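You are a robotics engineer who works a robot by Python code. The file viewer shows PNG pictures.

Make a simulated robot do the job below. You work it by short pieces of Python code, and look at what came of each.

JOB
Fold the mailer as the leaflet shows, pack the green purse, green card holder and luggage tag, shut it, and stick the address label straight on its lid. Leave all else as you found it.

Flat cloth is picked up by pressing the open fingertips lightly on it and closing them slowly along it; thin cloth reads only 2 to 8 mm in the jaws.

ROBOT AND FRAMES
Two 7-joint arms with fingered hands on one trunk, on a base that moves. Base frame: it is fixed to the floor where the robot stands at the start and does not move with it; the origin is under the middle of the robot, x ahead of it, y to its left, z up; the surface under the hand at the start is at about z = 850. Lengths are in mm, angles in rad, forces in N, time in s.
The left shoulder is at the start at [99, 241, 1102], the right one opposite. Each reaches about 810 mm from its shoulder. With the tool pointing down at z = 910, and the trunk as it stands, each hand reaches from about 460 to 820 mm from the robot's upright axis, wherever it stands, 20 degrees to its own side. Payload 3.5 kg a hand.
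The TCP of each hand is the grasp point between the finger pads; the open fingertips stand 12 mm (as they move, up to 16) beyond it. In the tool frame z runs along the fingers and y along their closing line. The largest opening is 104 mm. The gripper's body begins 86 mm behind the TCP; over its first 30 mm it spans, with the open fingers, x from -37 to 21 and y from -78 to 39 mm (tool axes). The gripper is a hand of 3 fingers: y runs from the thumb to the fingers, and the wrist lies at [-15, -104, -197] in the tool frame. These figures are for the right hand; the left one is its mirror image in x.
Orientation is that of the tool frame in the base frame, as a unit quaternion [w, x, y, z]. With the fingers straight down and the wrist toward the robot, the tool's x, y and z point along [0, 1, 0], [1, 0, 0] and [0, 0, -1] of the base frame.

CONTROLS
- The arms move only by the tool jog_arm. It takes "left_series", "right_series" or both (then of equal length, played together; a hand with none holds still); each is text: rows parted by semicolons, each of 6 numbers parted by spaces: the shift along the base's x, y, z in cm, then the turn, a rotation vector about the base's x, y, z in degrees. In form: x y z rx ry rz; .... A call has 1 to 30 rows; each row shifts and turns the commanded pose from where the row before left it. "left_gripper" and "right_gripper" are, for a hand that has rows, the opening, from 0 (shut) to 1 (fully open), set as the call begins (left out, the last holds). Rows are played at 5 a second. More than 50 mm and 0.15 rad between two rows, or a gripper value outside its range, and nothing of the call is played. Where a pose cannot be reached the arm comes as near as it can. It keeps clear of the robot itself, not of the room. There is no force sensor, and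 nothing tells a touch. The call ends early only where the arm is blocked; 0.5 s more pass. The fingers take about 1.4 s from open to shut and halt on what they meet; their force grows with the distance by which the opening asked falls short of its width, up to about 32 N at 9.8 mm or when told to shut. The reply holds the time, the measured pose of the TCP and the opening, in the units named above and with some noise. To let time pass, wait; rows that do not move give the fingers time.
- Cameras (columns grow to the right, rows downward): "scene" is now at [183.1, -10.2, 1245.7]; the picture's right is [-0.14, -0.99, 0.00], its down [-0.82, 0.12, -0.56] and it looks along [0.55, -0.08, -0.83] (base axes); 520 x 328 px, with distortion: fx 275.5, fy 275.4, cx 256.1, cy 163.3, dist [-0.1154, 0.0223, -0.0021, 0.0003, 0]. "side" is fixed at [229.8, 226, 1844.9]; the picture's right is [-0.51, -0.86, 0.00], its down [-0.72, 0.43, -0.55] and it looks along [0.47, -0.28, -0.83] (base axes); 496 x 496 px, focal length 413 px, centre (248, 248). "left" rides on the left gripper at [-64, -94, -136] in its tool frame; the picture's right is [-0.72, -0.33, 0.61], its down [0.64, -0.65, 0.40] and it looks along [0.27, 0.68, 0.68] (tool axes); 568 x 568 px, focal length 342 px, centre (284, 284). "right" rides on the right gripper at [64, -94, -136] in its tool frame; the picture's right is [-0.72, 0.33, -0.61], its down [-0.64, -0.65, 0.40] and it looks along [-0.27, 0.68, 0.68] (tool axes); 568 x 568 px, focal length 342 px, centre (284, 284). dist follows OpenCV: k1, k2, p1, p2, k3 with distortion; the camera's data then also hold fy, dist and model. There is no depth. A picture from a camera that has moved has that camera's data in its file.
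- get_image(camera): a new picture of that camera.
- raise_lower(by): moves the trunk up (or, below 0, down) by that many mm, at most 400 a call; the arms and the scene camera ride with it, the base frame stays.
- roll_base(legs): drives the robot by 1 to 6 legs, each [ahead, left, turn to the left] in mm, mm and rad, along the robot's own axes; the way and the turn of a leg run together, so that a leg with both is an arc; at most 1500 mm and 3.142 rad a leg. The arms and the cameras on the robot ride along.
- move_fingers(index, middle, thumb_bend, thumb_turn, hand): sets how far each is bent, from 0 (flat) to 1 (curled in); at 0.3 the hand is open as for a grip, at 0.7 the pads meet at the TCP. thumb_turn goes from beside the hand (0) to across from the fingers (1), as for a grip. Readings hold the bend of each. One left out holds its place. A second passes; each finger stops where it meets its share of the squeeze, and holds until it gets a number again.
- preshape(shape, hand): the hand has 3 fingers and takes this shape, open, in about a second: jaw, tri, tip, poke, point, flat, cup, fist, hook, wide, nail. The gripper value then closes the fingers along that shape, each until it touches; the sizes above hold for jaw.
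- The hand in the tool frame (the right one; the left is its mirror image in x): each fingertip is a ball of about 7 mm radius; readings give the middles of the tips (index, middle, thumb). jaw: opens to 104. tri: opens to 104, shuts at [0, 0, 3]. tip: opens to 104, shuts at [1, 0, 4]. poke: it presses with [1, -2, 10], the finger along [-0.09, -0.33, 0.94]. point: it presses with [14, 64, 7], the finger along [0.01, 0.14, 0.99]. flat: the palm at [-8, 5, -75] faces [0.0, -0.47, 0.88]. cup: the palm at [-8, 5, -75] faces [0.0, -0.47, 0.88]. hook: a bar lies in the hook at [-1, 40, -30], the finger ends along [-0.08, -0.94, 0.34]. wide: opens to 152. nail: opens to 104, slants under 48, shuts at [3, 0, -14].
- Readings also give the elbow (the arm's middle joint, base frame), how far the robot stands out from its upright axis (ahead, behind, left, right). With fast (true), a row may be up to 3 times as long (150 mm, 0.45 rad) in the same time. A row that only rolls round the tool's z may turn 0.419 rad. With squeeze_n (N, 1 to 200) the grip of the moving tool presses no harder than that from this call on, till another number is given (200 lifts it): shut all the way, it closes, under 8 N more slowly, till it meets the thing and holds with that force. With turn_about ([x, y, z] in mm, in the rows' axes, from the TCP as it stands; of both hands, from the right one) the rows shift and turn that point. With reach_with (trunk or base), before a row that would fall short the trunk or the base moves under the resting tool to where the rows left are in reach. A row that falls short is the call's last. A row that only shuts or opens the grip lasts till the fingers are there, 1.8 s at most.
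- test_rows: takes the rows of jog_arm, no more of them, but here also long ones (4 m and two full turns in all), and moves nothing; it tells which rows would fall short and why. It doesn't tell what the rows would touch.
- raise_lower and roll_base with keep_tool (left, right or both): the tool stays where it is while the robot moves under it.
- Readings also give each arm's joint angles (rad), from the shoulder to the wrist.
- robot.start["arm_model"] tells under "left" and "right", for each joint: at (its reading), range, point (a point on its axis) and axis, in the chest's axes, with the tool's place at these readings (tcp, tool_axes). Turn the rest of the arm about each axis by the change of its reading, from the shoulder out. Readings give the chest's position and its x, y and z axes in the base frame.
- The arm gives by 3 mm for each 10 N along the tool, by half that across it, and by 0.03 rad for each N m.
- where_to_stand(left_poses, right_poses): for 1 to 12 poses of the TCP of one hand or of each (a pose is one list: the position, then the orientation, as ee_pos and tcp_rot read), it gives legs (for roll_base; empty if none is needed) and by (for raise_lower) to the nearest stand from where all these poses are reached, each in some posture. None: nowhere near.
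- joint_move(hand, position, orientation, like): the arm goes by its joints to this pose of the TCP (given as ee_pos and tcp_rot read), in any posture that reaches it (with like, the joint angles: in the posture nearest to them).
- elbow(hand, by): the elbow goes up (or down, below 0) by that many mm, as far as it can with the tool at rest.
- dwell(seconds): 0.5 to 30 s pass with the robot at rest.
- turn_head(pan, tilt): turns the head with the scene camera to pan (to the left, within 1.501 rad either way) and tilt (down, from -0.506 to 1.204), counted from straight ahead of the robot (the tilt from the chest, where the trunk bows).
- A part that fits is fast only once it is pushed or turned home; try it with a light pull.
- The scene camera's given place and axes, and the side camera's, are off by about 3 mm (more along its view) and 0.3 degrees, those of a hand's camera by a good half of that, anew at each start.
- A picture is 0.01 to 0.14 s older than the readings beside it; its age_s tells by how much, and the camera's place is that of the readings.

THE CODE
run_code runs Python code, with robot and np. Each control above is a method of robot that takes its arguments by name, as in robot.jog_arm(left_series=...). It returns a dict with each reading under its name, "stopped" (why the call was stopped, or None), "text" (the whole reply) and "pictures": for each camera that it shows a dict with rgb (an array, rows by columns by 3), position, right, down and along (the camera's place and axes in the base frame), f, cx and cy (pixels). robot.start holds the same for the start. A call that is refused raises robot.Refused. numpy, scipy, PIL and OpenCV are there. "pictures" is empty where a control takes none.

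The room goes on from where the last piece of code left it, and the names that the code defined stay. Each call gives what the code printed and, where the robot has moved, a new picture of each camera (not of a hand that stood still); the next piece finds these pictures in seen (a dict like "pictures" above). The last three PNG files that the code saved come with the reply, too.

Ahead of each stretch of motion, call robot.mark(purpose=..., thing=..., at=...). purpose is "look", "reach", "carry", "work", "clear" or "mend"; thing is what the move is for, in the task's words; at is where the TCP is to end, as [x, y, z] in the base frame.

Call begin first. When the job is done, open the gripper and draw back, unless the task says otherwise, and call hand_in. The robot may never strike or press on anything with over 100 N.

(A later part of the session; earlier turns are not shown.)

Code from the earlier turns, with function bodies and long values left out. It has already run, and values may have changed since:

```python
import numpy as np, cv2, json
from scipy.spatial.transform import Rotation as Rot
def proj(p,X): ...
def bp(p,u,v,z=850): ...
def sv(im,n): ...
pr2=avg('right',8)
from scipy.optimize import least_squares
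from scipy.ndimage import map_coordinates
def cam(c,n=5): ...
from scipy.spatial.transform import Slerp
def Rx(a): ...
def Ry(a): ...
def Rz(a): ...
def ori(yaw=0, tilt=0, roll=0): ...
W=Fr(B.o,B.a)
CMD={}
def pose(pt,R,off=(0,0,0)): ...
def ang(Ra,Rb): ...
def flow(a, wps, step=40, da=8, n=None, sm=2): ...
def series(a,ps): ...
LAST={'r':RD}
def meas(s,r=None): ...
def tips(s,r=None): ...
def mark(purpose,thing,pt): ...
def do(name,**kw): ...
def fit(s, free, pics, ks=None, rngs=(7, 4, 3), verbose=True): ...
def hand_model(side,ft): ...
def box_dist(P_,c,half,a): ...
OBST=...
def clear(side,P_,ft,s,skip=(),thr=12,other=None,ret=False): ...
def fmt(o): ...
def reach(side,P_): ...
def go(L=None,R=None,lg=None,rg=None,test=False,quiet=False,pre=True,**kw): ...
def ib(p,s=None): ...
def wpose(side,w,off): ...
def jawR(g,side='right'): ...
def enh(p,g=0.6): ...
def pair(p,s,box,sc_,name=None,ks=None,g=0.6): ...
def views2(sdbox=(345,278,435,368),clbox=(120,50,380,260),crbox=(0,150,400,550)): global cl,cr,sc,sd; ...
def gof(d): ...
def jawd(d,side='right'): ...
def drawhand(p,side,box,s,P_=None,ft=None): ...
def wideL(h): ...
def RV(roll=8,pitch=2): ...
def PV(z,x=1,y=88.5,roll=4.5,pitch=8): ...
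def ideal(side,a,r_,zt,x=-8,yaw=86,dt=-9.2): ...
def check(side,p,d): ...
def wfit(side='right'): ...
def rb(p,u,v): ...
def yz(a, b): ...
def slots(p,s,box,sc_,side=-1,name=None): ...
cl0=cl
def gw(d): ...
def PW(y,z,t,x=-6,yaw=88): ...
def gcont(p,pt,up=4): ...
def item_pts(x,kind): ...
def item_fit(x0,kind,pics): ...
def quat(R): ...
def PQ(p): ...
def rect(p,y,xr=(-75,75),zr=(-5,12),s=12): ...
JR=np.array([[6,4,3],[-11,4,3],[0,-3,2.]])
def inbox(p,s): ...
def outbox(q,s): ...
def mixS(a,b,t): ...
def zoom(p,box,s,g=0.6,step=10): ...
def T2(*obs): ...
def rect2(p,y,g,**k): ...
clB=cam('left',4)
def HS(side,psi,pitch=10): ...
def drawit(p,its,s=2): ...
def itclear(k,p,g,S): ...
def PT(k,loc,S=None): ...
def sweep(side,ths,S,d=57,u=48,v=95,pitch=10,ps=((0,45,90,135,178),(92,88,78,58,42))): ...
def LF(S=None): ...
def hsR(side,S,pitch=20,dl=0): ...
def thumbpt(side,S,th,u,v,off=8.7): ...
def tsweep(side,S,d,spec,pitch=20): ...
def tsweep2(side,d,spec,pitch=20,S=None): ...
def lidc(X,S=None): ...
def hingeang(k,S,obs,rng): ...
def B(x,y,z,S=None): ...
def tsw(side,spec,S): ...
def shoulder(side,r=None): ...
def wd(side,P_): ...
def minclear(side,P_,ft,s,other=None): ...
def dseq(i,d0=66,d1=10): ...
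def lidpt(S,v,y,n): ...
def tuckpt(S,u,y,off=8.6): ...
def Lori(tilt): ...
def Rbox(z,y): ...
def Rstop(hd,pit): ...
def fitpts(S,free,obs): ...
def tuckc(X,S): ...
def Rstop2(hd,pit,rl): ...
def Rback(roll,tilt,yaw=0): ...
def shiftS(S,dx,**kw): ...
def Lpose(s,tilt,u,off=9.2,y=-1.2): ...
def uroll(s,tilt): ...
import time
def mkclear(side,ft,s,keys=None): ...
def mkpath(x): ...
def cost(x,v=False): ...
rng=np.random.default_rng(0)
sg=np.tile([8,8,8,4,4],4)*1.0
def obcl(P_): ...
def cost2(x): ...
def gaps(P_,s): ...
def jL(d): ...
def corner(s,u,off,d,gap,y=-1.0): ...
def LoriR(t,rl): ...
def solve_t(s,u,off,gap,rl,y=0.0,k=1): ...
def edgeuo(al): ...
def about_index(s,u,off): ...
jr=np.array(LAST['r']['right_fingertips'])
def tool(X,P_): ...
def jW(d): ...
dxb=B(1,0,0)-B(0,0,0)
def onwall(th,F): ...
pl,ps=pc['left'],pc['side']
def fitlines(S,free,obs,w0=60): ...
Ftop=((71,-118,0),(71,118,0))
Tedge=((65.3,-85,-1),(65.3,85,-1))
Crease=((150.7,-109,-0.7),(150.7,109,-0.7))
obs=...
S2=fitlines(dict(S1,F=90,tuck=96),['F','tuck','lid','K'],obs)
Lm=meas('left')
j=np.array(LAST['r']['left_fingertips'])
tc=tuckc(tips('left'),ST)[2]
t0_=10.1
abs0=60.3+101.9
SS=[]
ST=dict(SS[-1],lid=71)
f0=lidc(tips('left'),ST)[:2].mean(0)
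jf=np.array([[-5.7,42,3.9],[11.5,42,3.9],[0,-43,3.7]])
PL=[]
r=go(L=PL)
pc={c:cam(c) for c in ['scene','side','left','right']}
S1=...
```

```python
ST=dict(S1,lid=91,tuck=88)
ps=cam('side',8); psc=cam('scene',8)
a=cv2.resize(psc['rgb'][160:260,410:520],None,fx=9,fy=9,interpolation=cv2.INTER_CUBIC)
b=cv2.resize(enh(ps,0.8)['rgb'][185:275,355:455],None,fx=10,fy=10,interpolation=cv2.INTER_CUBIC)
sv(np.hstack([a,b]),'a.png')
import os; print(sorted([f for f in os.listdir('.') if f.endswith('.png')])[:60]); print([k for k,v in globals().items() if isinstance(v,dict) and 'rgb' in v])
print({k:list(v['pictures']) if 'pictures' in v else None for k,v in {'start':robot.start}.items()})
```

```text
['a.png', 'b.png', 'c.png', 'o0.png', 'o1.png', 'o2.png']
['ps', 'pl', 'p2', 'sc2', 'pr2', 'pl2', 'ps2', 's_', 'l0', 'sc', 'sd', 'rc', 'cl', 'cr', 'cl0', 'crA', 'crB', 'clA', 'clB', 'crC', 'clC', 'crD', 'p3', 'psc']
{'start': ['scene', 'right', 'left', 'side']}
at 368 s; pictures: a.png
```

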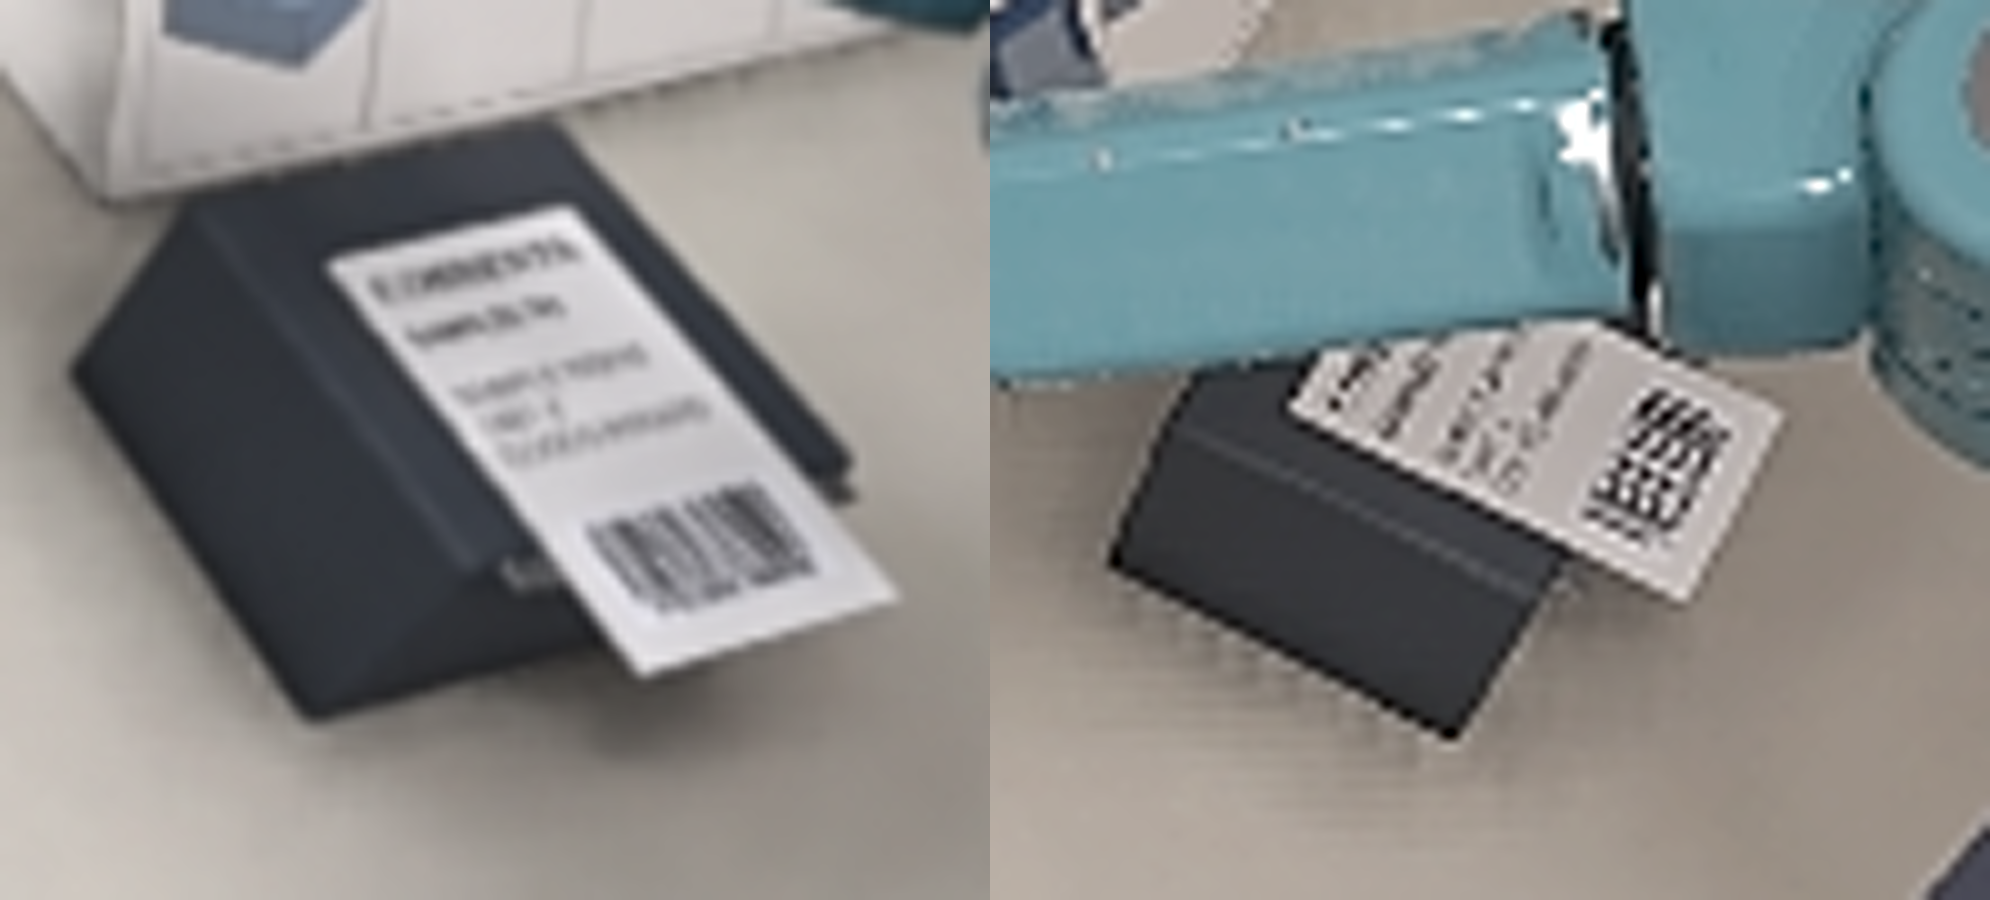

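```python
sc_=lambda x,y:(psc,x/9+410,y/9+160)
sd_=lambda x,y:(ps,(x-990)/10+355,y/10+185)
pts={'labFarL':(sc_(323,262),sd_(1287,407)),'labNearL':(sc_(642,680),sd_(1684,607)),'labNearR':(sc_(903,597),sd_(1784,413)),
'dispTopNearL':(sc_(468,580),sd_(1528,598)),'dispTopFarL':(sc_(196,195),sd_(1178,428)),'dispBotNearL':(sc_(310,722),sd_(1455,743)),'dispBotFarL':(sc_(70,378),sd_(1107,563)),'barL':(sc_(505,580),sd_(1570,590))}
LP={}
for k,(a,b) in pts.items(): X,e=T2(a,b); LP[k]=X; print(k,X,e)
print(np.linalg.norm(LP['labFarL']-LP['labNearL']),np.linalg.norm(LP['labNearR']-LP['labNearL']))
d=LP['labFarL']-LP['labNearL']; print(np.degrees(np.arctan2(d[1],d[0]))); d=LP['labNearL']-LP['labNearR']; print(np.degrees(np.arctan2(d[1],d[0]))-90)
d=LP['dispBotFarL']-LP['dispBotNearL']; print(np.degrees(np.arctan2(d[1],d[0])))
# earlier hand-camera pictures that saw the dispenser or leaflet
for k in ['p2','pr2','pl2','l0','rc','cl','cr','cl0','crA','crB','clA','clB','crC','clC','crD','p3','sc2','sc','s_']:
    p=globals()[k]; uv=proj(p,W.w(np.array([LP['labNearL'],[150,-420,100]]))); dep=(W.w(LP['labNearL'])-p['position'])@p['along']; print(k,p['rgb'].shape[:2],uv.round().tolist(),round(dep))
```

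```text
labFarL [  -7.  -331.9   74.9] [0.3, 0.3]
labNearL [-120.5 -354.4   74. ] [0.4, 0.4]
labNearR [-104.7 -428.3   76.2] [0.3, 0.3]
dispTopNearL [ -87.8 -336.3   62.2] [0.3, 0.3]
dispTopFarL [   8.1 -300.4   81.9] [0.8, 0.8]
dispBotNearL [ -92.7 -325.2    6.2] [0.7, 0.7]
dispBotFarL [  15.3 -310.4   -3. ] [0.4, 0.4]
barL [ -96.3 -333.5   76.8] [0.8, 0.8]
115.77738580845451 75.62121925948549
11.20683332735326
12.101201517213966
7.783560829310927
p2 (568, 568) [[486.0, -163.0], [260.0, -14.0]] 272
pr2 (568, 568) [[283.0, 634.0], [396.0, 386.0]] 274
pl2 (568, 568) [[2057.0, -622.0], [971.0, -404.0]] 112
l0 (568, 568) [[1735.0, -739.0], [853.0, -398.0]] 153
rc (568, 568) [[399.0, -188.0], [-113.0, -959.0]] -107
cl (568, 568) [[486.0, -163.0], [260.0, -14.0]] 272
cr (568, 568) [[1447.0, 286.0], [664.0, 64.0]] 87
cl0 (568, 568) [[484.0, 376.0], [394.0, 279.0]] 506
crA (568, 568) [[557.0, -582.0], [3.0, -1465.0]] -149
crB (568, 568) [[575.0, -405.0], [171.0, -938.0]] -173
clA (568, 568) [[-585.0, 746.0], [-2305.0, 2986.0]] -229
clB (568, 568) [[252.0, 142.0], [89.0, 255.0]] 350
crC (568, 568) [[630.0, -432.0], [225.0, -949.0]] -165
clC (568, 568) [[161.0, -28.0], [25.0, 107.0]] 410
crD (568, 568) [[688.0, -508.0], [254.0, -1104.0]] -152
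p3 (568, 568) [[2497.0, 353.0], [759.0, 47.0]] 50
sc2 (328, 520) [[487.0, 206.0], [452.0, 94.0]] 393
sc (328, 520) [[481.0, 235.0], [455.0, 132.0]] 483
s_ (328, 520) [[441.0, 221.0], [424.0, 124.0]] 507
at 368 s; pictures: none, as the robot has not moved
```

```python
sv(np.hstack([cv2.resize(enh(pr2,0.9)['rgb'],None,fx=2,fy=2,interpolation=cv2.INTER_CUBIC),cv2.resize(enh(clB,0.9)['rgb'][60:344,0:284],None,fx=4,fy=4,interpolation=cv2.INTER_CUBIC)]),'a.png')
sv(cv2.resize(enh(cl0,0.9)['rgb'][180:420,320:568],None,fx=5,fy=5,interpolation=cv2.INTER_CUBIC),'b.png')
```

```text
at 368 s; pictures: b.png
```

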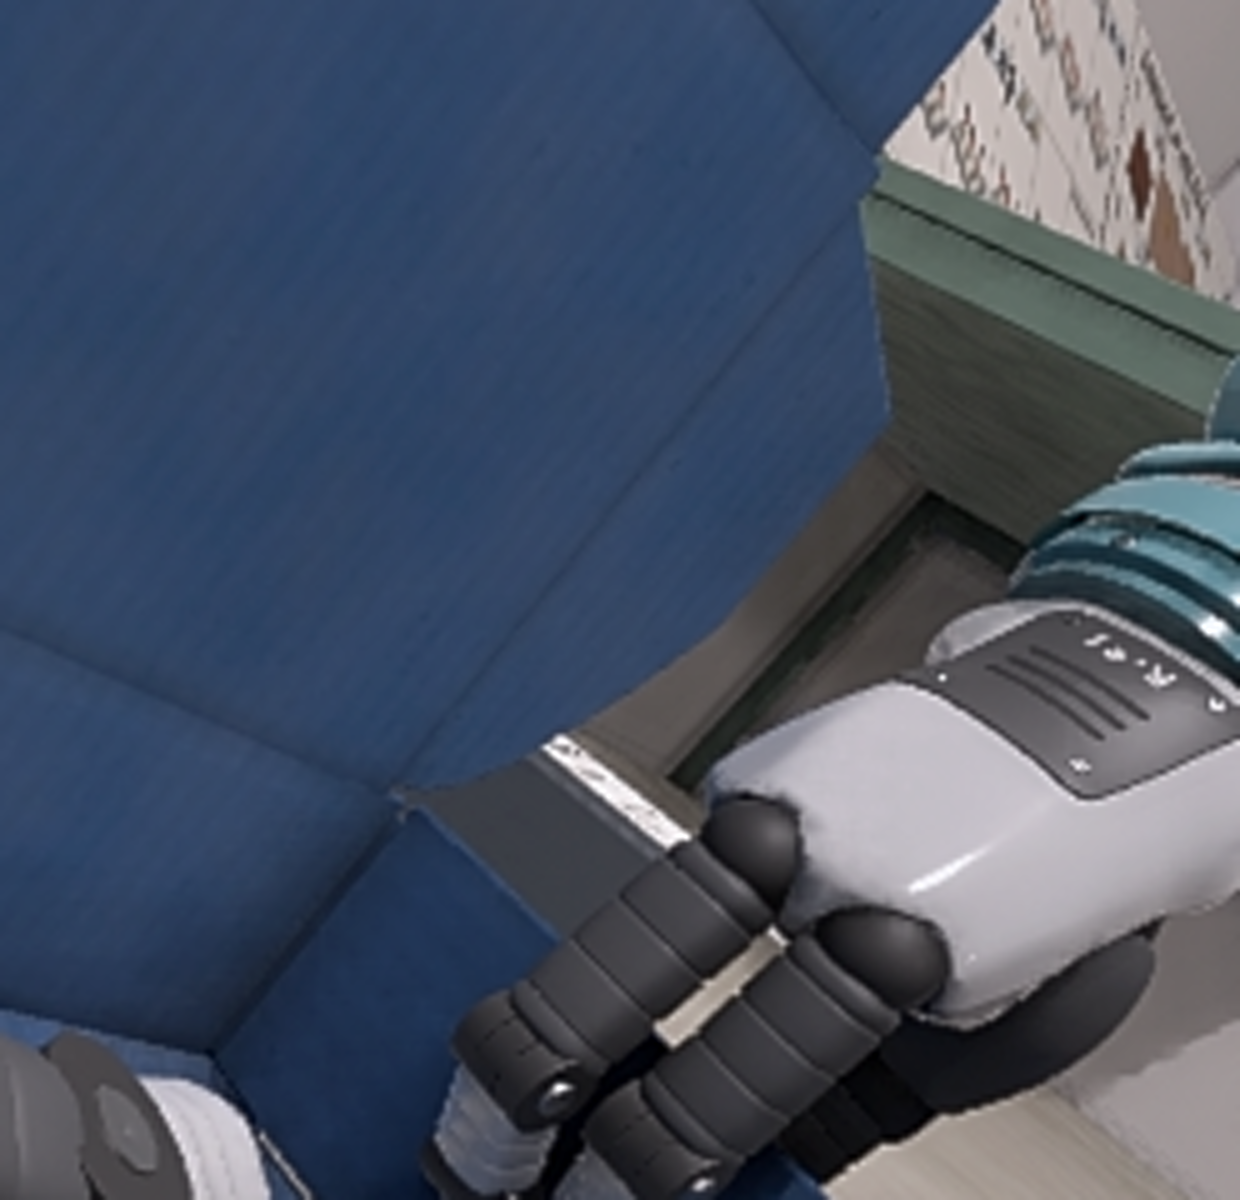

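```python
CMD['left']=meas('left'); CMD['right']=meas('right'); Rm=CMD['right']; shR=shoulder('right'); shL=shoulder('left'); A=ST['a']
def Rpalm(hd,pit,roll=0):
    # fingers below, thumb on top; hd heading, pit>0 points down
    return Rz(hd)@Ry(pit)@Rx(roll)@np.c_[[0,-1,0],[0,0,-1],[1,0,0]]
HD=11.6; eL=np.array([np.cos(np.radians(HD)),np.sin(np.radians(HD)),0]); NE=(LP['labNearL']+LP['labNearR'])/2; print(NE)
Rg=Rpalm(HD,0); print(np.linalg.det(Rg),ang(Rm[1],Rg))
G=(NE+eL*7,Rg); Gpre=(NE-eL*35+[0,0,2],Rg)
Pl=(B(-49,-20,112),Rpalm(A,20))
OBST['disp']=([-40,-368,38],[58,56,40],11.6); OBST['label']=([-56,-380,75],[59,39,2],11.6); OBST['box']=([ST['x'],ST['y'],38],[79,122,38],A)
jo=jawd(46); HmO=hand_model('right',jo)
def obc(P_,keys=('leaflet','disp','label','box','table'),Hm=None):
    Hm=HmO if Hm is None else Hm
    X=P_[0]+Hm[:,:3]@P_[1].T; return {k:float((box_dist(X,*OBST[k])-Hm[:,3]).min()) for k in keys}
print(obc(G),obc(Gpre),wd('right',G),wd('right',Pl))
sl=Slerp([0,1],Rot.from_matrix([Rm[1],Rg]))
mid=[(np.array([95,-40,130.]),sl(0.15).as_matrix()),(np.array([20,-190,170.]),sl(0.45).as_matrix()),(np.array([-130,-330,150.]),sl(0.8).as_matrix()),Gpre]
P_=flow(Rm,mid,step=45,da=8)
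for q in P_: print(q[0].round(),(q[0]+q[1]@[-15,-104,-197]).round(),round(wd('right',q)),{k:round(v) for k,v in obc(q).items() if v<60})
print(reach('right',P_))
print(robot.test_rows(right_series=series(Rm,mid+[G,(np.array([-70,-300,140.]),Rpalm(25,0)),(np.array([-10,-170,140.]),Rpalm(5,3)),(np.array([-20,-50,135.]),Rpalm(-15,12)),Pl]))['text'])
```

```text
[-112.6 -391.4   75.1]
1.0000000000000002 151.70783553297684
{'leaflet': 164.0034979593924, 'disp': -0.17058485164011472, 'label': 13.50447884375874, 'box': 294.64310068640043, 'table': 19.394125633096195} {'leaflet': 206.00247444901902, 'disp': 41.8294151483599, 'label': 28.029676140389185, 'box': 320.24478289611073, 'table': 21.394125633096195} 339.2893732910947 399.1608284315205
[ 94. -20.  84.] [  61. -139.  271.] 505 {'box': 3}
[ 93. -33. 107.] [  57. -138.  300.] 496 {'box': 22}
[ 89. -49. 125.] [  47. -142.  324.] 484 {'box': 38}
[ 79. -71. 137.] [  32. -151.  340.] 467 {'box': 48}
[ 67. -97. 145.] [  11. -164.  351.] 446 {'box': 54}
[  54. -123.  152.] [ -11. -178.  359.] 424 {'box': 58}
[  40. -149.  159.] [ -34. -193.  365.] 402 {}
[  25. -174.  164.] [ -60. -208.  368.] 378 {}
[   8. -198.  166.] [ -89. -223.  366.] 351 {}
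[ -13. -220.  165.] [-121. -237.  360.] 322 {}
[ -35. -242.  163.] [-155. -252.  351.] 293 {}
[ -58. -263.  160.] [-190. -269.  340.] 268 {}
[ -80. -284.  157.] [-224. -287.  328.] 247 {}
[-102. -305.  153.] [-257. -307.  314.] 234 {'disp': 50}
[-120. -325.  146.] [-285. -329.  296.] 233 {'disp': 39, 'label': 47}
[-131. -344.  133.] [-306. -351.  271.] 245 {'disp': 34, 'label': 28}
[-138. -362.  115.] [-321. -373.  243.] 268 {'disp': 30, 'label': 15}
[-142. -380.   96.] [-333. -398.  212.] 297 {'disp': 34, 'label': 15, 'table': 44}
[-147. -398.   77.] [-343. -423.  181.] 331 {'disp': 42, 'label': 28, 'table': 21}
right hand would fall short: row 14, 15 (row 14: joint 4 at its end (1 is at the shoulder); short by 6.0 mm and 0.035 rad; another posture of the arm reaches the last pose; with reach_with the robot looks for a place from which th
right hand would fall short: row 3, 4, 9 (row 3: joint 4 at its end (1 is at the shoulder); short by 47.0 mm and 0.209 rad; the last pose is in reach with the trunk moved by -150.0 mm; with reach_with the robot looks for a place from which the rows are in reach)
right fingertips at the last pose, as now bent (base frame): [[495.0, -100.0, 923.0], [499.0, -83.0, 923.0], [522.0, -100.0, 999.0]]
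at 368 s; pictures: scene, side
```

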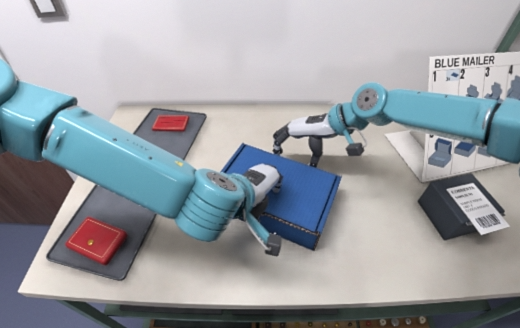

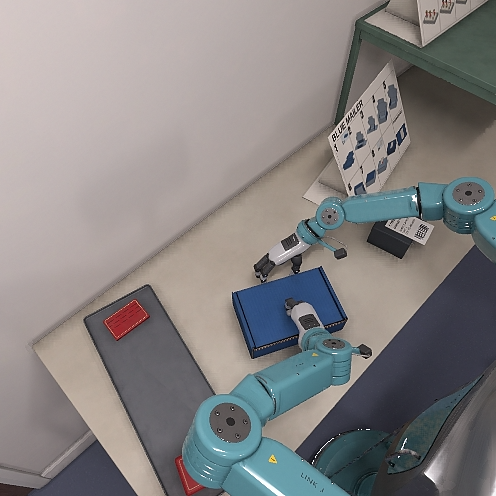

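```python
def tr(poses,start=None,side='right'):
    return robot.test_rows(**{side+'_series':series(start or CMD[side],poses)})['text'].split('\n')[0][:330]
mid=[(np.array([95,-40,130.]),sl(0.15).as_matrix()),(np.array([30,-200,150.]),sl(0.5).as_matrix()),(np.array([-110,-340,125.]),Rz(8)@sl(0.85).as_matrix()),Gpre]
print(tr(mid+[G]))
car=[(np.array([-70,-300,130.]),Rpalm(25,0)),(np.array([0,-170,130.]),Rpalm(8,3)),(np.array([-10,-50,125.]),Rpalm(-10,10))]
print(tr(mid+[G]+car))
for hd,pit in ((A,20),(A,15),(A+10,20),(A+20,20),(A+30,20)):
    print(round(hd),pit,tr(mid+[G]+car+[(B(-49,-20,112),Rpalm(hd,pit))]))
# thumb-below variant
def Rthumb(hd,tilt): return ori(hd,tilt,0)
for tl in (68,):
    print('thumb below',tr([(np.array([60,-100,160.]),ori(30,20,0)),(B(-49,-20,125),Rthumb(A,tl))]))
```

```text
every row is in reach
every row is in reach
-26 20 right hand would fall short: row 9 (row 9: the arm would meet the other arm; short by 46.0 mm and 0.157 rad; the last pose is in reach with the trunk moved by -150.0 mm; with reach_with the robot looks for a place from which the rows are in reach)
-26 15 right hand would fall short: row 9 (row 9: the arm would meet the other arm; short by 50.0 mm and 0.157 rad; the last pose is in reach with the trunk moved by 100.0 mm; with reach_with the robot looks for a place from which the rows are in reach)
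-16 20 right hand would fall short: row 9 (row 9: the arm would meet the other arm; short by 33.0 mm and 0.07 rad; the last pose is in reach with the trunk moved by -100.0 mm; with reach_with the robot looks for a place from which the rows are in reach)
-6 20 right hand would fall short: row 9 (row 9: the arm would meet the other arm; short by 11.0 mm and 0.017 rad; the last pose is in reach with the trunk moved by -50.0 mm; with reach_with the robot looks for a place from which the rows are in reach)
4 20 every row is in reach
thumb below right hand would fall short: row 2 (row 2: the arm would meet the other arm; short by 53.0 mm and 0.384 rad; another posture of the arm reaches the last pose; with reach_with the robot looks for a place from which the rows are in reach)
at 368 s; pictures: scene, side
```

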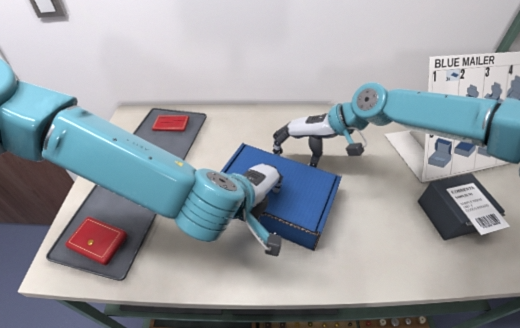

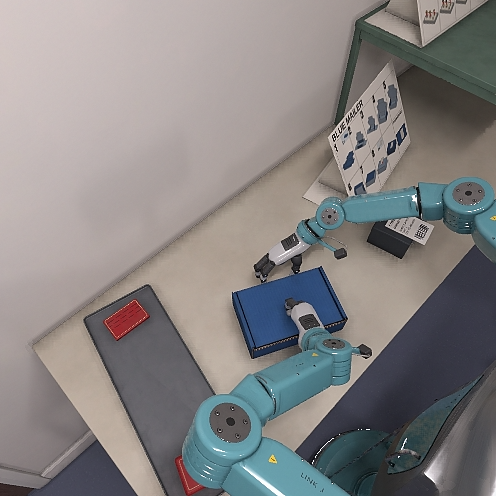

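```python
Rlp=ori(A-60,15,0)
Lwait=(B(35,110,135),Rlp); Lpress=(B(38,-15,100),Rlp)
Rall=mid+[G]+car+[(B(-49,-20,112),Rpalm(A,20)),(B(-49,-20,112),Rpalm(A,20)),(B(-110,-20,112),Rpalm(A,20))]
Lall=[(CMD['left'][0]+[0,0,40],CMD['left'][1])]+[Lwait]*(len(Rall)-3)+[Lpress,Lpress]
t=robot.test_rows(left_series=series(CMD['left'],Lall),right_series=series(CMD['right'],Rall)); print(t['text'][:700])
print(wd('left',Lwait),wd('left',Lpress),fmt(clear('left',Lpress,jawd(40,'left'),None,thr=120,other=(Rall[-2],JR))))
```

```text
every row is in reach
left fingertips at the last pose, as now bent (base frame): [[599.0, -150.0, 957.0], [615.0, -145.0, 957.0], [579.0, -71.0, 937.0]]
right fingertips at the last pose, as now bent (base frame): [[435.0, -87.0, 923.0], [439.0, -70.0, 923.0], [463.0, -87.0, 999.0]]
540.5784836208326 518.5416529101402 box/thtip:7.9 box/idxtip:18.2 box/midtip:18.4 box/thumb:22.3 box/middle:31.9 box/index:32.6 otherhand/cam:41.1 otherhand/thumb:47.4 otherhand/thtip:49.0 otherhand/idxtip:76.4 otherhand/index:77.5 otherhand/palm:78.2 table/thtip:83.9 otherhand/midtip:90.1 table/idxtip:94.2 table/midtip:94.4 otherhand/middle:95.6 table/thumb:98.3 otherhand/wrist:98.8 box/palm:100.3 box/wrist:107.1 table/middle:107.9 table/index:108.6 box/cam:115.6
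at 368 s; pictures: scene, side
```

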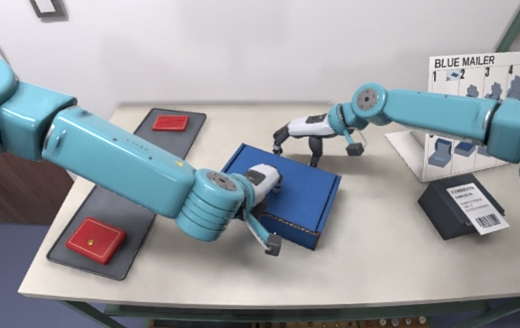

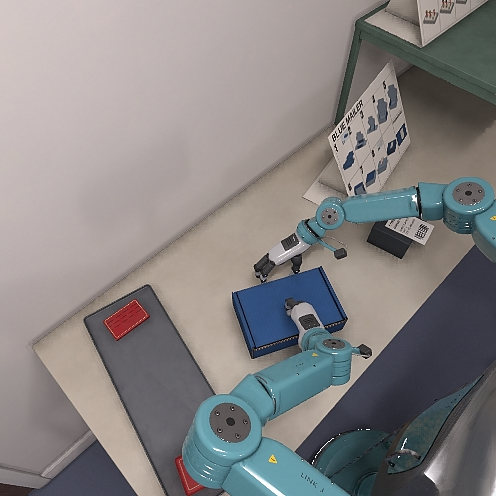

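```python
N=20
def mk(x):
    w=[(np.array(x[5*i:5*i+3]),Rz(x[5*i+4])@sl(float(np.clip(x[5*i+3]/100,0,1))).as_matrix()) for i in range(4)]
    return flow(Rm,[(Rm[0]+dxb*8+[0,0,18],sl(0.02).as_matrix())]+w+[Gpre],step=45,da=8,n=N,sm=1)
def costL(x,v=False):
    P_=mk(x); Q=[Rm]+P_
    o=[obc(q) for q in P_]; cl=np.array([min(d['disp'],d['label'],d['table']+12,d['box']+(20 if i<2 else 0),d['leaflet']-30) for i,d in enumerate(o)]); w=np.array([wd('right',q) for q in P_])
    ds=np.array([np.linalg.norm(a[0]-b[0]) for a,b in zip(Q[:-1],Q[1:])]); da=np.array([ang(a[1],b[1]) for a,b in zip(Q[:-1],Q[1:])])
    X=np.array([q[0] for q in Q]); acc=np.linalg.norm(np.diff(X,2,axis=0),axis=1)
    if v: print('cl',cl.round(),'\nwd',w.round(),'\nds',ds.round(),'\nda',da.round(1))
    return ds.sum()*0.05+da.sum()*0.15+(np.maximum(0,28-cl)**2).sum()+(np.maximum(0,260-w)**2).sum()*0.3+(np.maximum(0,da-8.3)**2).sum()*50+(np.maximum(0,ds-47)**2).sum()*5+(acc**2).sum()*0.005
x=np.array([90,-60,125,18,0, 20,-200,140,48,0, -110,-310,120,75,10, -160,-380,90,92,5],float); c=costL(x); t0=time.time(); n=0
while time.time()-t0<30:
    y=x+sg*rng.normal(size=20)*(rng.random(20)<0.3)*rng.choice([0.4,1,2]); cy=costL(y); n+=1
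    if cy<c: x,c=y,cy
print(n,c,x.round().reshape(4,5)); costL(x,True); PR=mk(x); print(np.array([q[0] for q in PR]).round().tolist())
Lm=CMD['left']; PL=[(Lm[0]+[0,0,h],Lm[1]) for h in (6,14,22)]
go(L=PL,R=PR,test=True)
```

```text
1740 51.002029168909324 [[  82.  -88.  111.   13.   -2.]
 [   8. -187.  131.   34.   -1.]
 [-134. -340.  134.   66.    8.]
 [-162. -384.  104.   88.   -2.]]
cl [28. 42. 29. 30. 33. 50. 66. 82. 72. 65. 56. 41. 32. 34. 28. 29. 30. 30. 28. 28.] 
wd [503. 486. 467. 445. 422. 399. 374. 350. 327. 306. 288. 275. 267. 265. 261. 262. 270. 286. 308. 331.] 
ds [36. 37. 34. 31. 30. 30. 30. 30. 30. 30. 30. 30. 29. 24. 19. 17. 15. 13. 13. 13.] 
da [7.2 7.7 7.7 7.7 7.7 7.7 7.7 7.7 7.7 7.7 7.7 7.7 7.7 7.6 7.7 7.7 7.7 7.6 7.7 7.7]
[[93.0, -36.0, 84.0], [86.0, -67.0, 101.0], [72.0, -97.0, 111.0], [56.0, -122.0, 118.0], [39.0, -146.0, 123.0], [21.0, -170.0, 127.0], [3.0, -192.0, 130.0], [-17.0, -214.0, 131.0], [-37.0, -236.0, 132.0], [-57.0, -258.0, 132.0], [-78.0, -279.0, 133.0], [-98.0, -301.0, 133.0], [-117.0, -322.0, 133.0], [-133.0, -340.0, 130.0], [-143.0, -354.0, 124.0], [-151.0, -367.0, 116.0], [-157.0, -378.0, 107.0], [-157.0, -387.0, 98.0], [-153.0, -393.0, 87.0], [-147.0, -398.0, 77.0]]
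every row is in reach
left fingertips at the last pose, as now bent (base frame): [[533.0, -90.0, 951.0], [537.0, -73.0, 951.0], [454.0, -67.0, 937.0]]
right fingertips at the last pose, as now bent (base frame): [[509.0, -550.0, 887.0], [501.0, -534.0, 887.0], [505.0, -545.0, 968.0]]
at 368 s; pictures: scene, side
```

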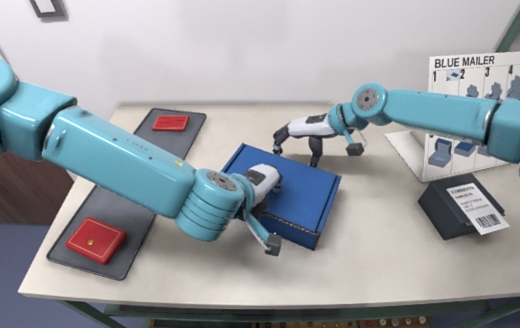

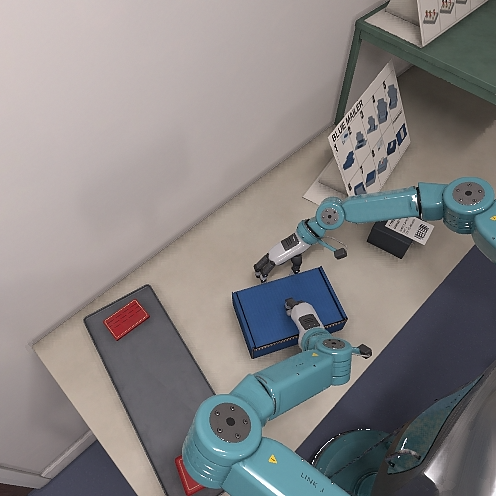

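```python
mark('reach','address label',PR[-1][0])
r=go(L=PL,R=PR,rg=gof(46))
pc={c:cam(c) for c in ['scene','side','left','right']}
print(r['right_fingertips'],W.l(np.array(r['right_elbow'])))
sv(np.hstack([cv2.resize(enh(pc['left'],0.6)['rgb'],None,fx=1.7,fy=1.7,interpolation=cv2.INTER_CUBIC),cv2.resize(enh(pc['right'],0.7)['rgb'],None,fx=1.7,fy=1.7,interpolation=cv2.INTER_CUBIC)]),'a.png')
```

```text
left T [-43.9  60.3  96.8] ypr [-25.7  10.6   0.5] err [-0.2  0.6 -0.4] aerr [ 0.2 -0.  -0.1] gap 71.1 bend [0.43, 0.43, 0.42, 0.99]
   tips [[-8.8, 37.0, 100.6], [-0.9, 52.3, 100.8], [-80.9, 78.6, 86.2]] q [1.866, 0.298, -2.08, 2.1, 0.543, -1.091, 1.792]
right T [-147.1 -398.3   78.4] ypr [-168.5  -90.1    0.2] err [-0.2  0.1  1.3] aerr [-0.2 -0.2 -0.1] gap 32.6 bend [0.57, 0.57, 0.58, 1.0]
   tips [[-142.2, -403.4, 53.8], [-144.9, -386.3, 55.0], [-144.3, -397.5, 103.8]] q [1.609, 2.077, -2.246, 2.147, 1.002, -0.012, -3.007]
[[5.9, 24.6, 3.8], [-11.4, 23.4, 4.5], [-0.2, -25.4, 3.0]] [-561.8 -439.5  354.5]
at 372 s; pictures: scene, right, left, side, a.png
```

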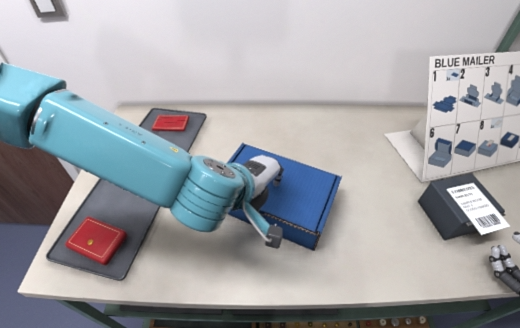

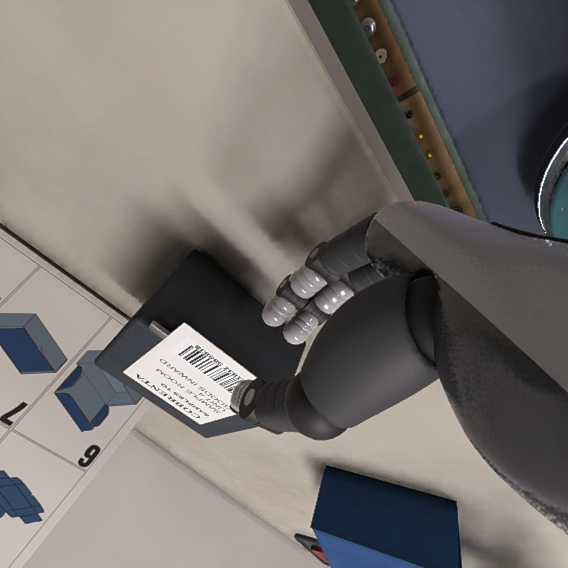

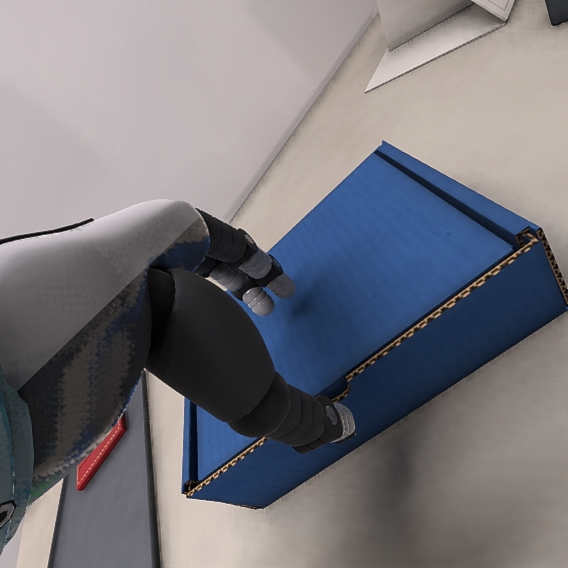

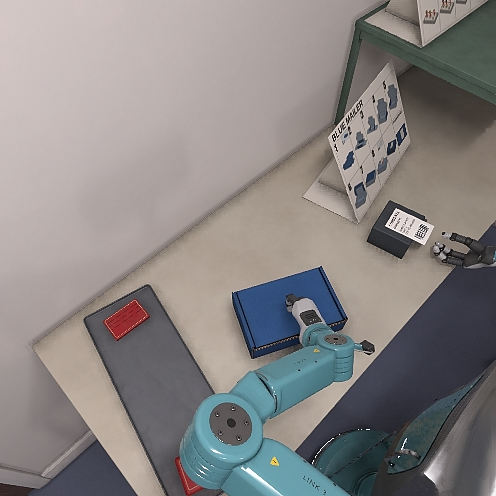

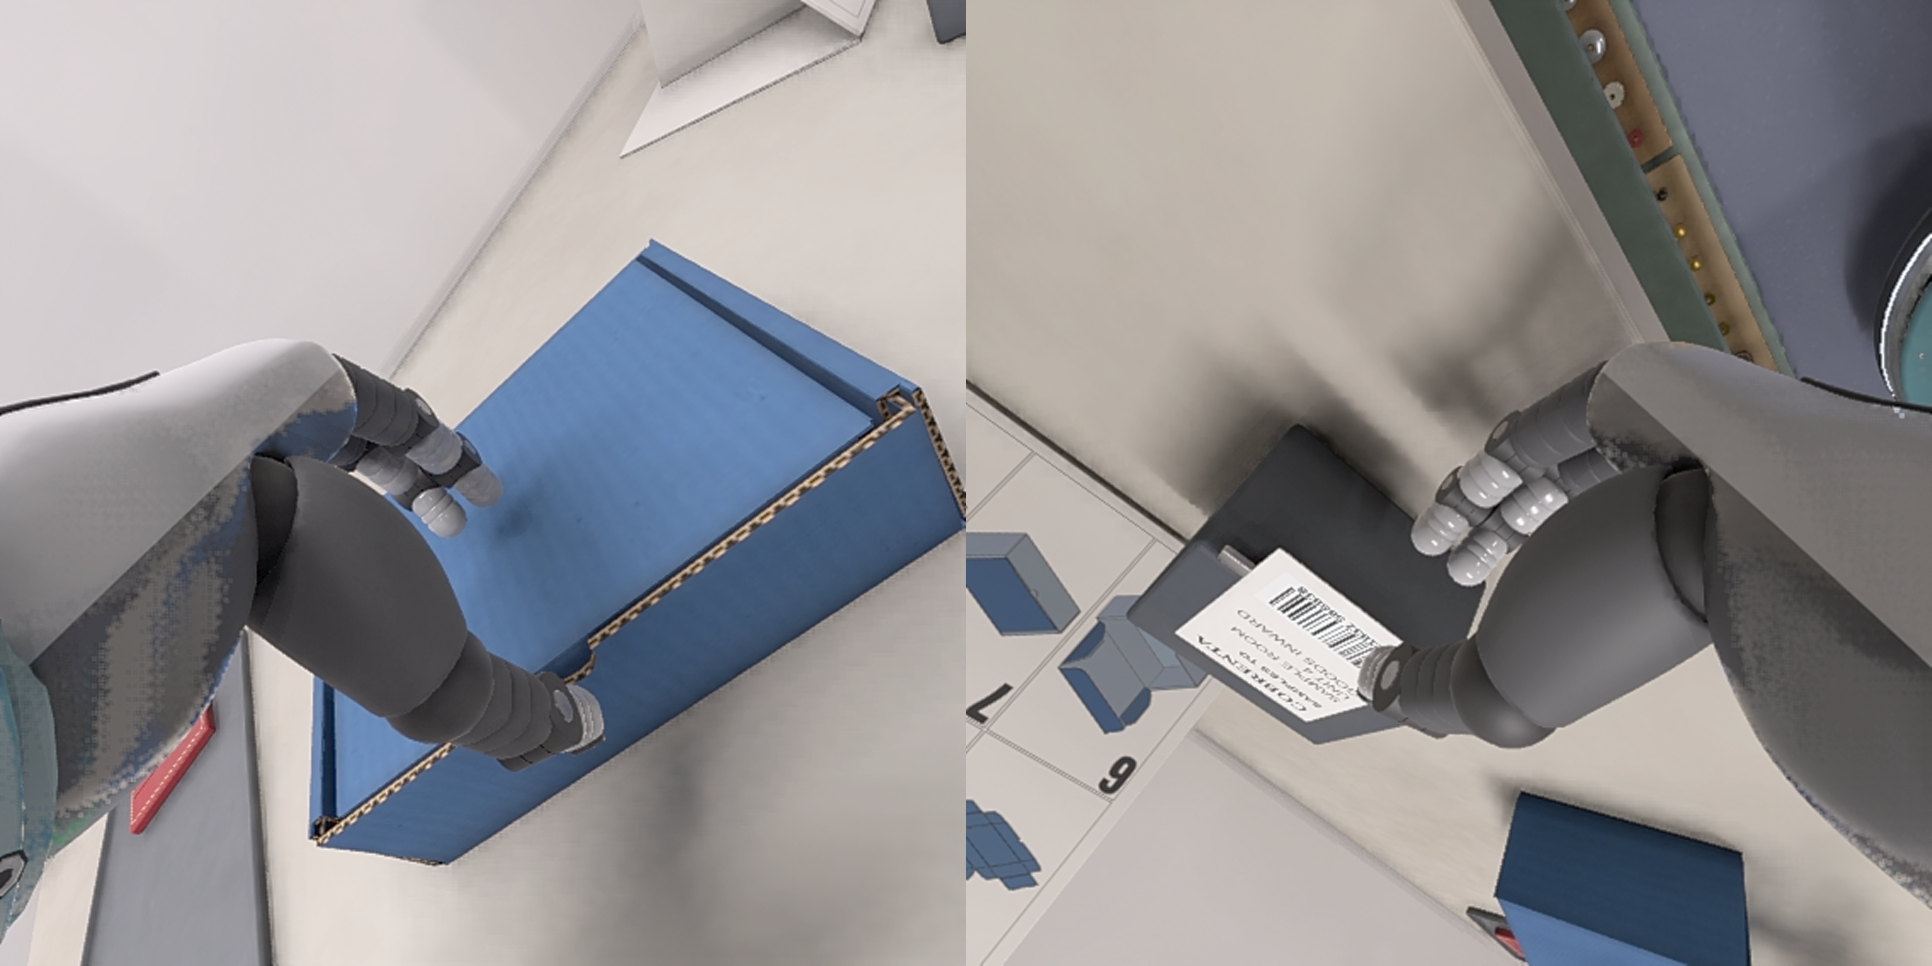

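```python
pr,ps,psc=pc['right'],cam('side',8),pc['scene']
def quad(p,corners,rng=3,thr=None):
    # refine a bright quadrilateral's edges, return corners
    im=p['rgb'].astype(float).mean(2); C=np.array(corners,float); Ls=[]; cen=C.mean(0)
    for a,b in zip(C,np.roll(C,-1,0)):
        d=(b-a)/np.linalg.norm(b-a); n=np.array([-d[1],d[0]]); n*=np.sign(n@(a-cen)); P_=[]
        for t in np.linspace(0.12,0.88,24):
            q=a+(b-a)*t; ss=np.arange(-rng,rng+.01,.2); U=q+ss[:,None]*n-0.5; v=map_coordinates(im,[U[:,1],U[:,0]],order=1)
            if v[0]-v[-1]<25: continue
            m=(v[0]+v[-1])/2; k=np.where((v[:-1]>=m)&(v[1:]<m))[0]
            if len(k)==1: k=k[0]; P_.append(q+n*(ss[k]+0.2*(v[k]-m)/(v[k]-v[k+1])))
        Ls.append(np.array(P_))
    return Ls
def labcorners(x,Lw=(115,76)):
    R=Rz(x[3])@Ry(x[4])@Rx(x[5]); l,w=Lw
    return x[:3]+np.array([[l/2,w/2,0],[-l/2,w/2,0],[-l/2,-w/2,0],[l/2,-w/2,0]])@R.T
def fitlab(x0,pics,free_size=False,size=(115,76),rngs=(4,2.5),pw=None):
    x=np.r_[x0,size].astype(float); xi=x.copy()
    for rng in rngs:
        ob=[(p,quad(p,proj(p,W.w(labcorners(x,x[6:]))),rng)) for p in pics]
        def rs(x):
            o=[]; C=labcorners(x,x[6:])
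            for p,Ls in ob:
                for i,Pp in enumerate(Ls):
                    if len(Pp)<3: continue
                    U=proj(p,W.w(C[i]+(C[(i+1)%4]-C[i])*np.linspace(0,1,9)[:,None]))
                    k=np.clip(np.argmin(np.linalg.norm(Pp[:,None]-U[None],axis=2),1),1,7); d=U[k+1]-U[k-1]; d/=np.linalg.norm(d,axis=1)[:,None]; e=Pp-U[k]; o+=list((d[:,0]*e[:,1]-d[:,1]*e[:,0])/0.5)
            return np.r_[o,(x[:6]-xi[:6])/(pw if pw is not None else 20),(x[6:]-xi[6:])/(5 if free_size else 0.01)]
        so=least_squares(rs,x,loss='cauchy'); x=so.x
    print([[len(q) for q in Ls] for p,Ls in ob],'res',round(float(np.median(np.abs(so.fun[:-8]))*0.5),2),x.round(1)); return x
def drawlab(p,x,box,s=4):
    x0,y0,x1,y1=box; im=cv2.resize(enh(p,0.75)['rgb'][y0:y1,x0:x1],None,fx=s,fy=s,interpolation=cv2.INTER_CUBIC).copy()
    U=(proj(p,W.w(labcorners(x,x[6:])))-[x0,y0])*s; cv2.polylines(im,[U.round().astype(np.int32)],True,(255,0,0),1,cv2.LINE_AA); return im
c0=NE+eL*57.5
XL=fitlab([*c0,HD,0,0],[pr,ps,psc],True)
XLr=fitlab(XL[:6],[pr],False,XL[6:]); XLs=fitlab(XL[:6],[ps,psc],True)
sv(np.hstack([drawlab(pr,XL,(90,280,290,450),5),drawlab(ps,XL,(370,185,455,270),10)]),'a.png')
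print(labcorners(XL,XL[6:]))
```

```text
[[10, 18, 24, 24], [24, 24, 24, 24], [24, 24, 24, 24]] res 0.09 [ -56.8 -379.    76.8   11.7   -0.5   -0.2  114.6   76.6]
[[10, 19, 24, 24]] res 0.09 [ -55.9 -378.7   76.4   11.7   -0.6    0.   114.6   76.6]
[[24, 24, 24, 24], [24, 24, 24, 24]] res 0.08 [ -56.6 -379.3   76.6   12.    -0.6   -0.6  114.5   76.6]
[[  -8.5 -329.8   77.1]
 [-120.7 -353.1   76.2]
 [-105.1 -428.2   76.5]
 [   7.1 -404.9   77.4]]
at 372 s; pictures: a.png
```

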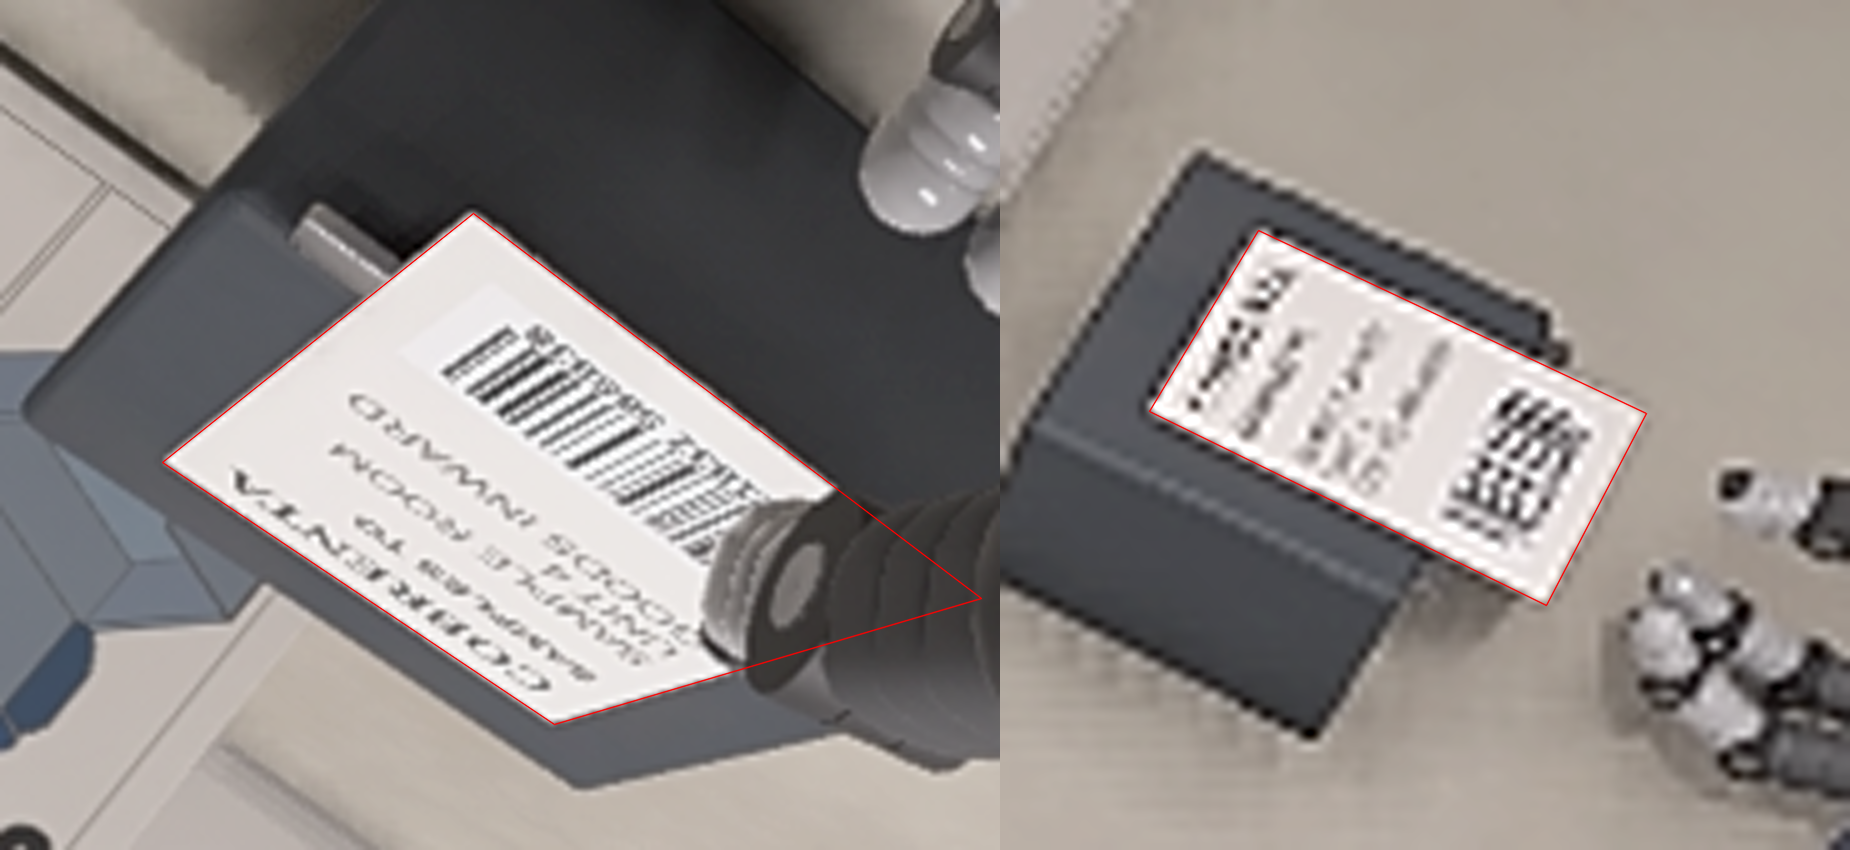

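```python
HD=11.7; eL=Rz(HD)[:,0]; NE=np.array([-56.3,-378.9,76.5])-eL*57.3; NE[2]=76.1
X,e=T2((pr,152.5,321.5),(ps,426.8,220.5)); print('bar',X,e,(X-NE)@eL)
X2=W.l(bp(pr,148,326.5,W.w(np.array([0,0,75.]))[2])); print((X2-NE)@eL)
CMD['right']=meas('right'); Rg=Rpalm(HD,0); G=(NE+eL*7+[0,0,0.3],Rg)
PR=[((CMD['right'][0]+G[0])/2+eL*3,Rg),G]; print(reach('right',PR))
if (X-NE)@eL>21:
    mark('reach','address label',G[0]); r=go(R=PR)
    print(np.round((tips('right')-NE)@Rz(HD),1))
    r=go(R=[CMD['right']],rg=0)
    if r['right_finger_gap']>3: r=do('dwell',seconds=0.5)
    print(r['right_finger_gap'],r['right_fingertips'],np.round((tips('right')-NE)@Rz(HD),1))
    pr=cam('right'); ps=cam('side'); psc=cam('scene')
    XL2=fitlab(XL[:6],[pr,ps,psc],False,XL[6:],rngs=(6,4,2.5))
    sv(np.hstack([drawlab(pr,XL2,(100,260,380,500),4),drawlab(ps,XL2,(370,180,466,276),10)]),'a.png')
```

```text
bar [ -77.9 -434.1   73.4] [1.0, 1.0] 24.997731603691463
31.867412436579905
every row is in reach
right T [-105.9 -387.8   74.4] ypr [-168.4  -89.8   -0.2] err [-0.3  1.3 -2. ] aerr [ 0.2  0.3 -0.1] gap 32.6 bend [0.57, 0.57, 0.58, 1.0]
   tips [[-101.1, -392.8, 49.8], [-103.9, -375.7, 51.0], [-102.8, -387.1, 99.8]] q [1.803, 1.993, -2.332, 2.121, 0.815, -0.134, -2.779]
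[[ 10.6  -4.5 -26.3]
 [ 11.4  12.8 -25.1]
 [ 10.1   1.4  23.7]]
right T [-104.8 -386.3   75.2] ypr [-168.   -89.8   -0.3] err [ 0.8  2.8 -1.2] aerr [0.2 0.2 0.3] gap 0.0 bend [0.71, 0.71, 0.71, 1.0]
   tips [[-100.2, -393.2, 70.4], [-103.5, -373.9, 72.4], [-102.4, -387.3, 78.3]] q [1.801, 1.991, -2.33, 2.122, 0.817, -0.133, -2.779]
0.0 [[7.7, 4.8, 3.0], [-11.8, 2.8, 3.8], [1.5, -3.1, 2.1]] [[11.4 -5.1 -5.7]
 [12.1 14.4 -3.7]
 [10.5  1.1  2.2]]
[[8, 9, 23, 24], [16, 22, 24, 24], [16, 24, 24, 24]] res 0.27 [ -56.2 -380.3   77.    12.    -1.4   -1.5  114.6   76.6]
at 375 s; pictures: scene, right, side
```

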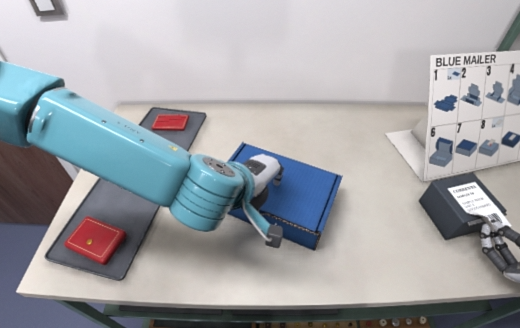

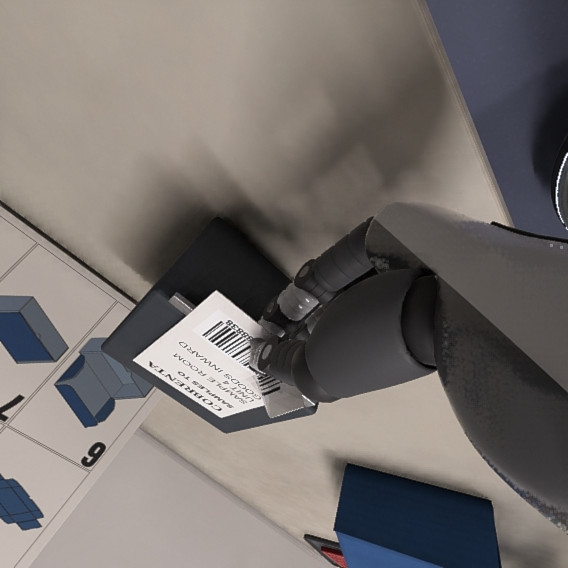

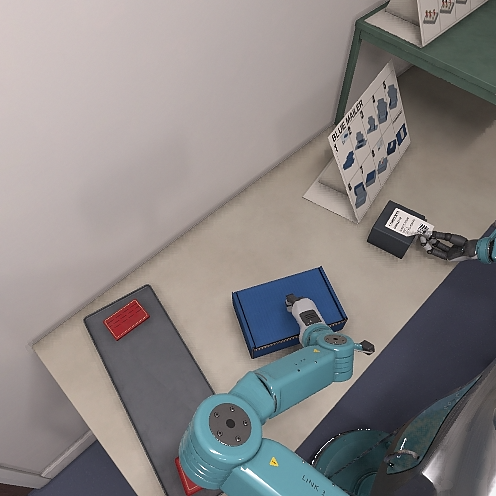

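```python
a=cv2.resize(enh(pr,0.6)['rgb'][270:450,170:350],None,fx=6,fy=6,interpolation=cv2.INTER_CUBIC)
b=cv2.resize(enh(ps,0.7)['rgb'][195:267,385:457],None,fx=15,fy=15,interpolation=cv2.INTER_CUBIC)[:, :800]
sv(np.hstack([a,b]),'a.png')
sv(cv2.resize(enh(psc,0.9)['rgb'][175:265,440:520],None,fx=10,fy=10,interpolation=cv2.INTER_CUBIC),'b.png')
```

```text
at 375 s; pictures: a.png, b.png
```

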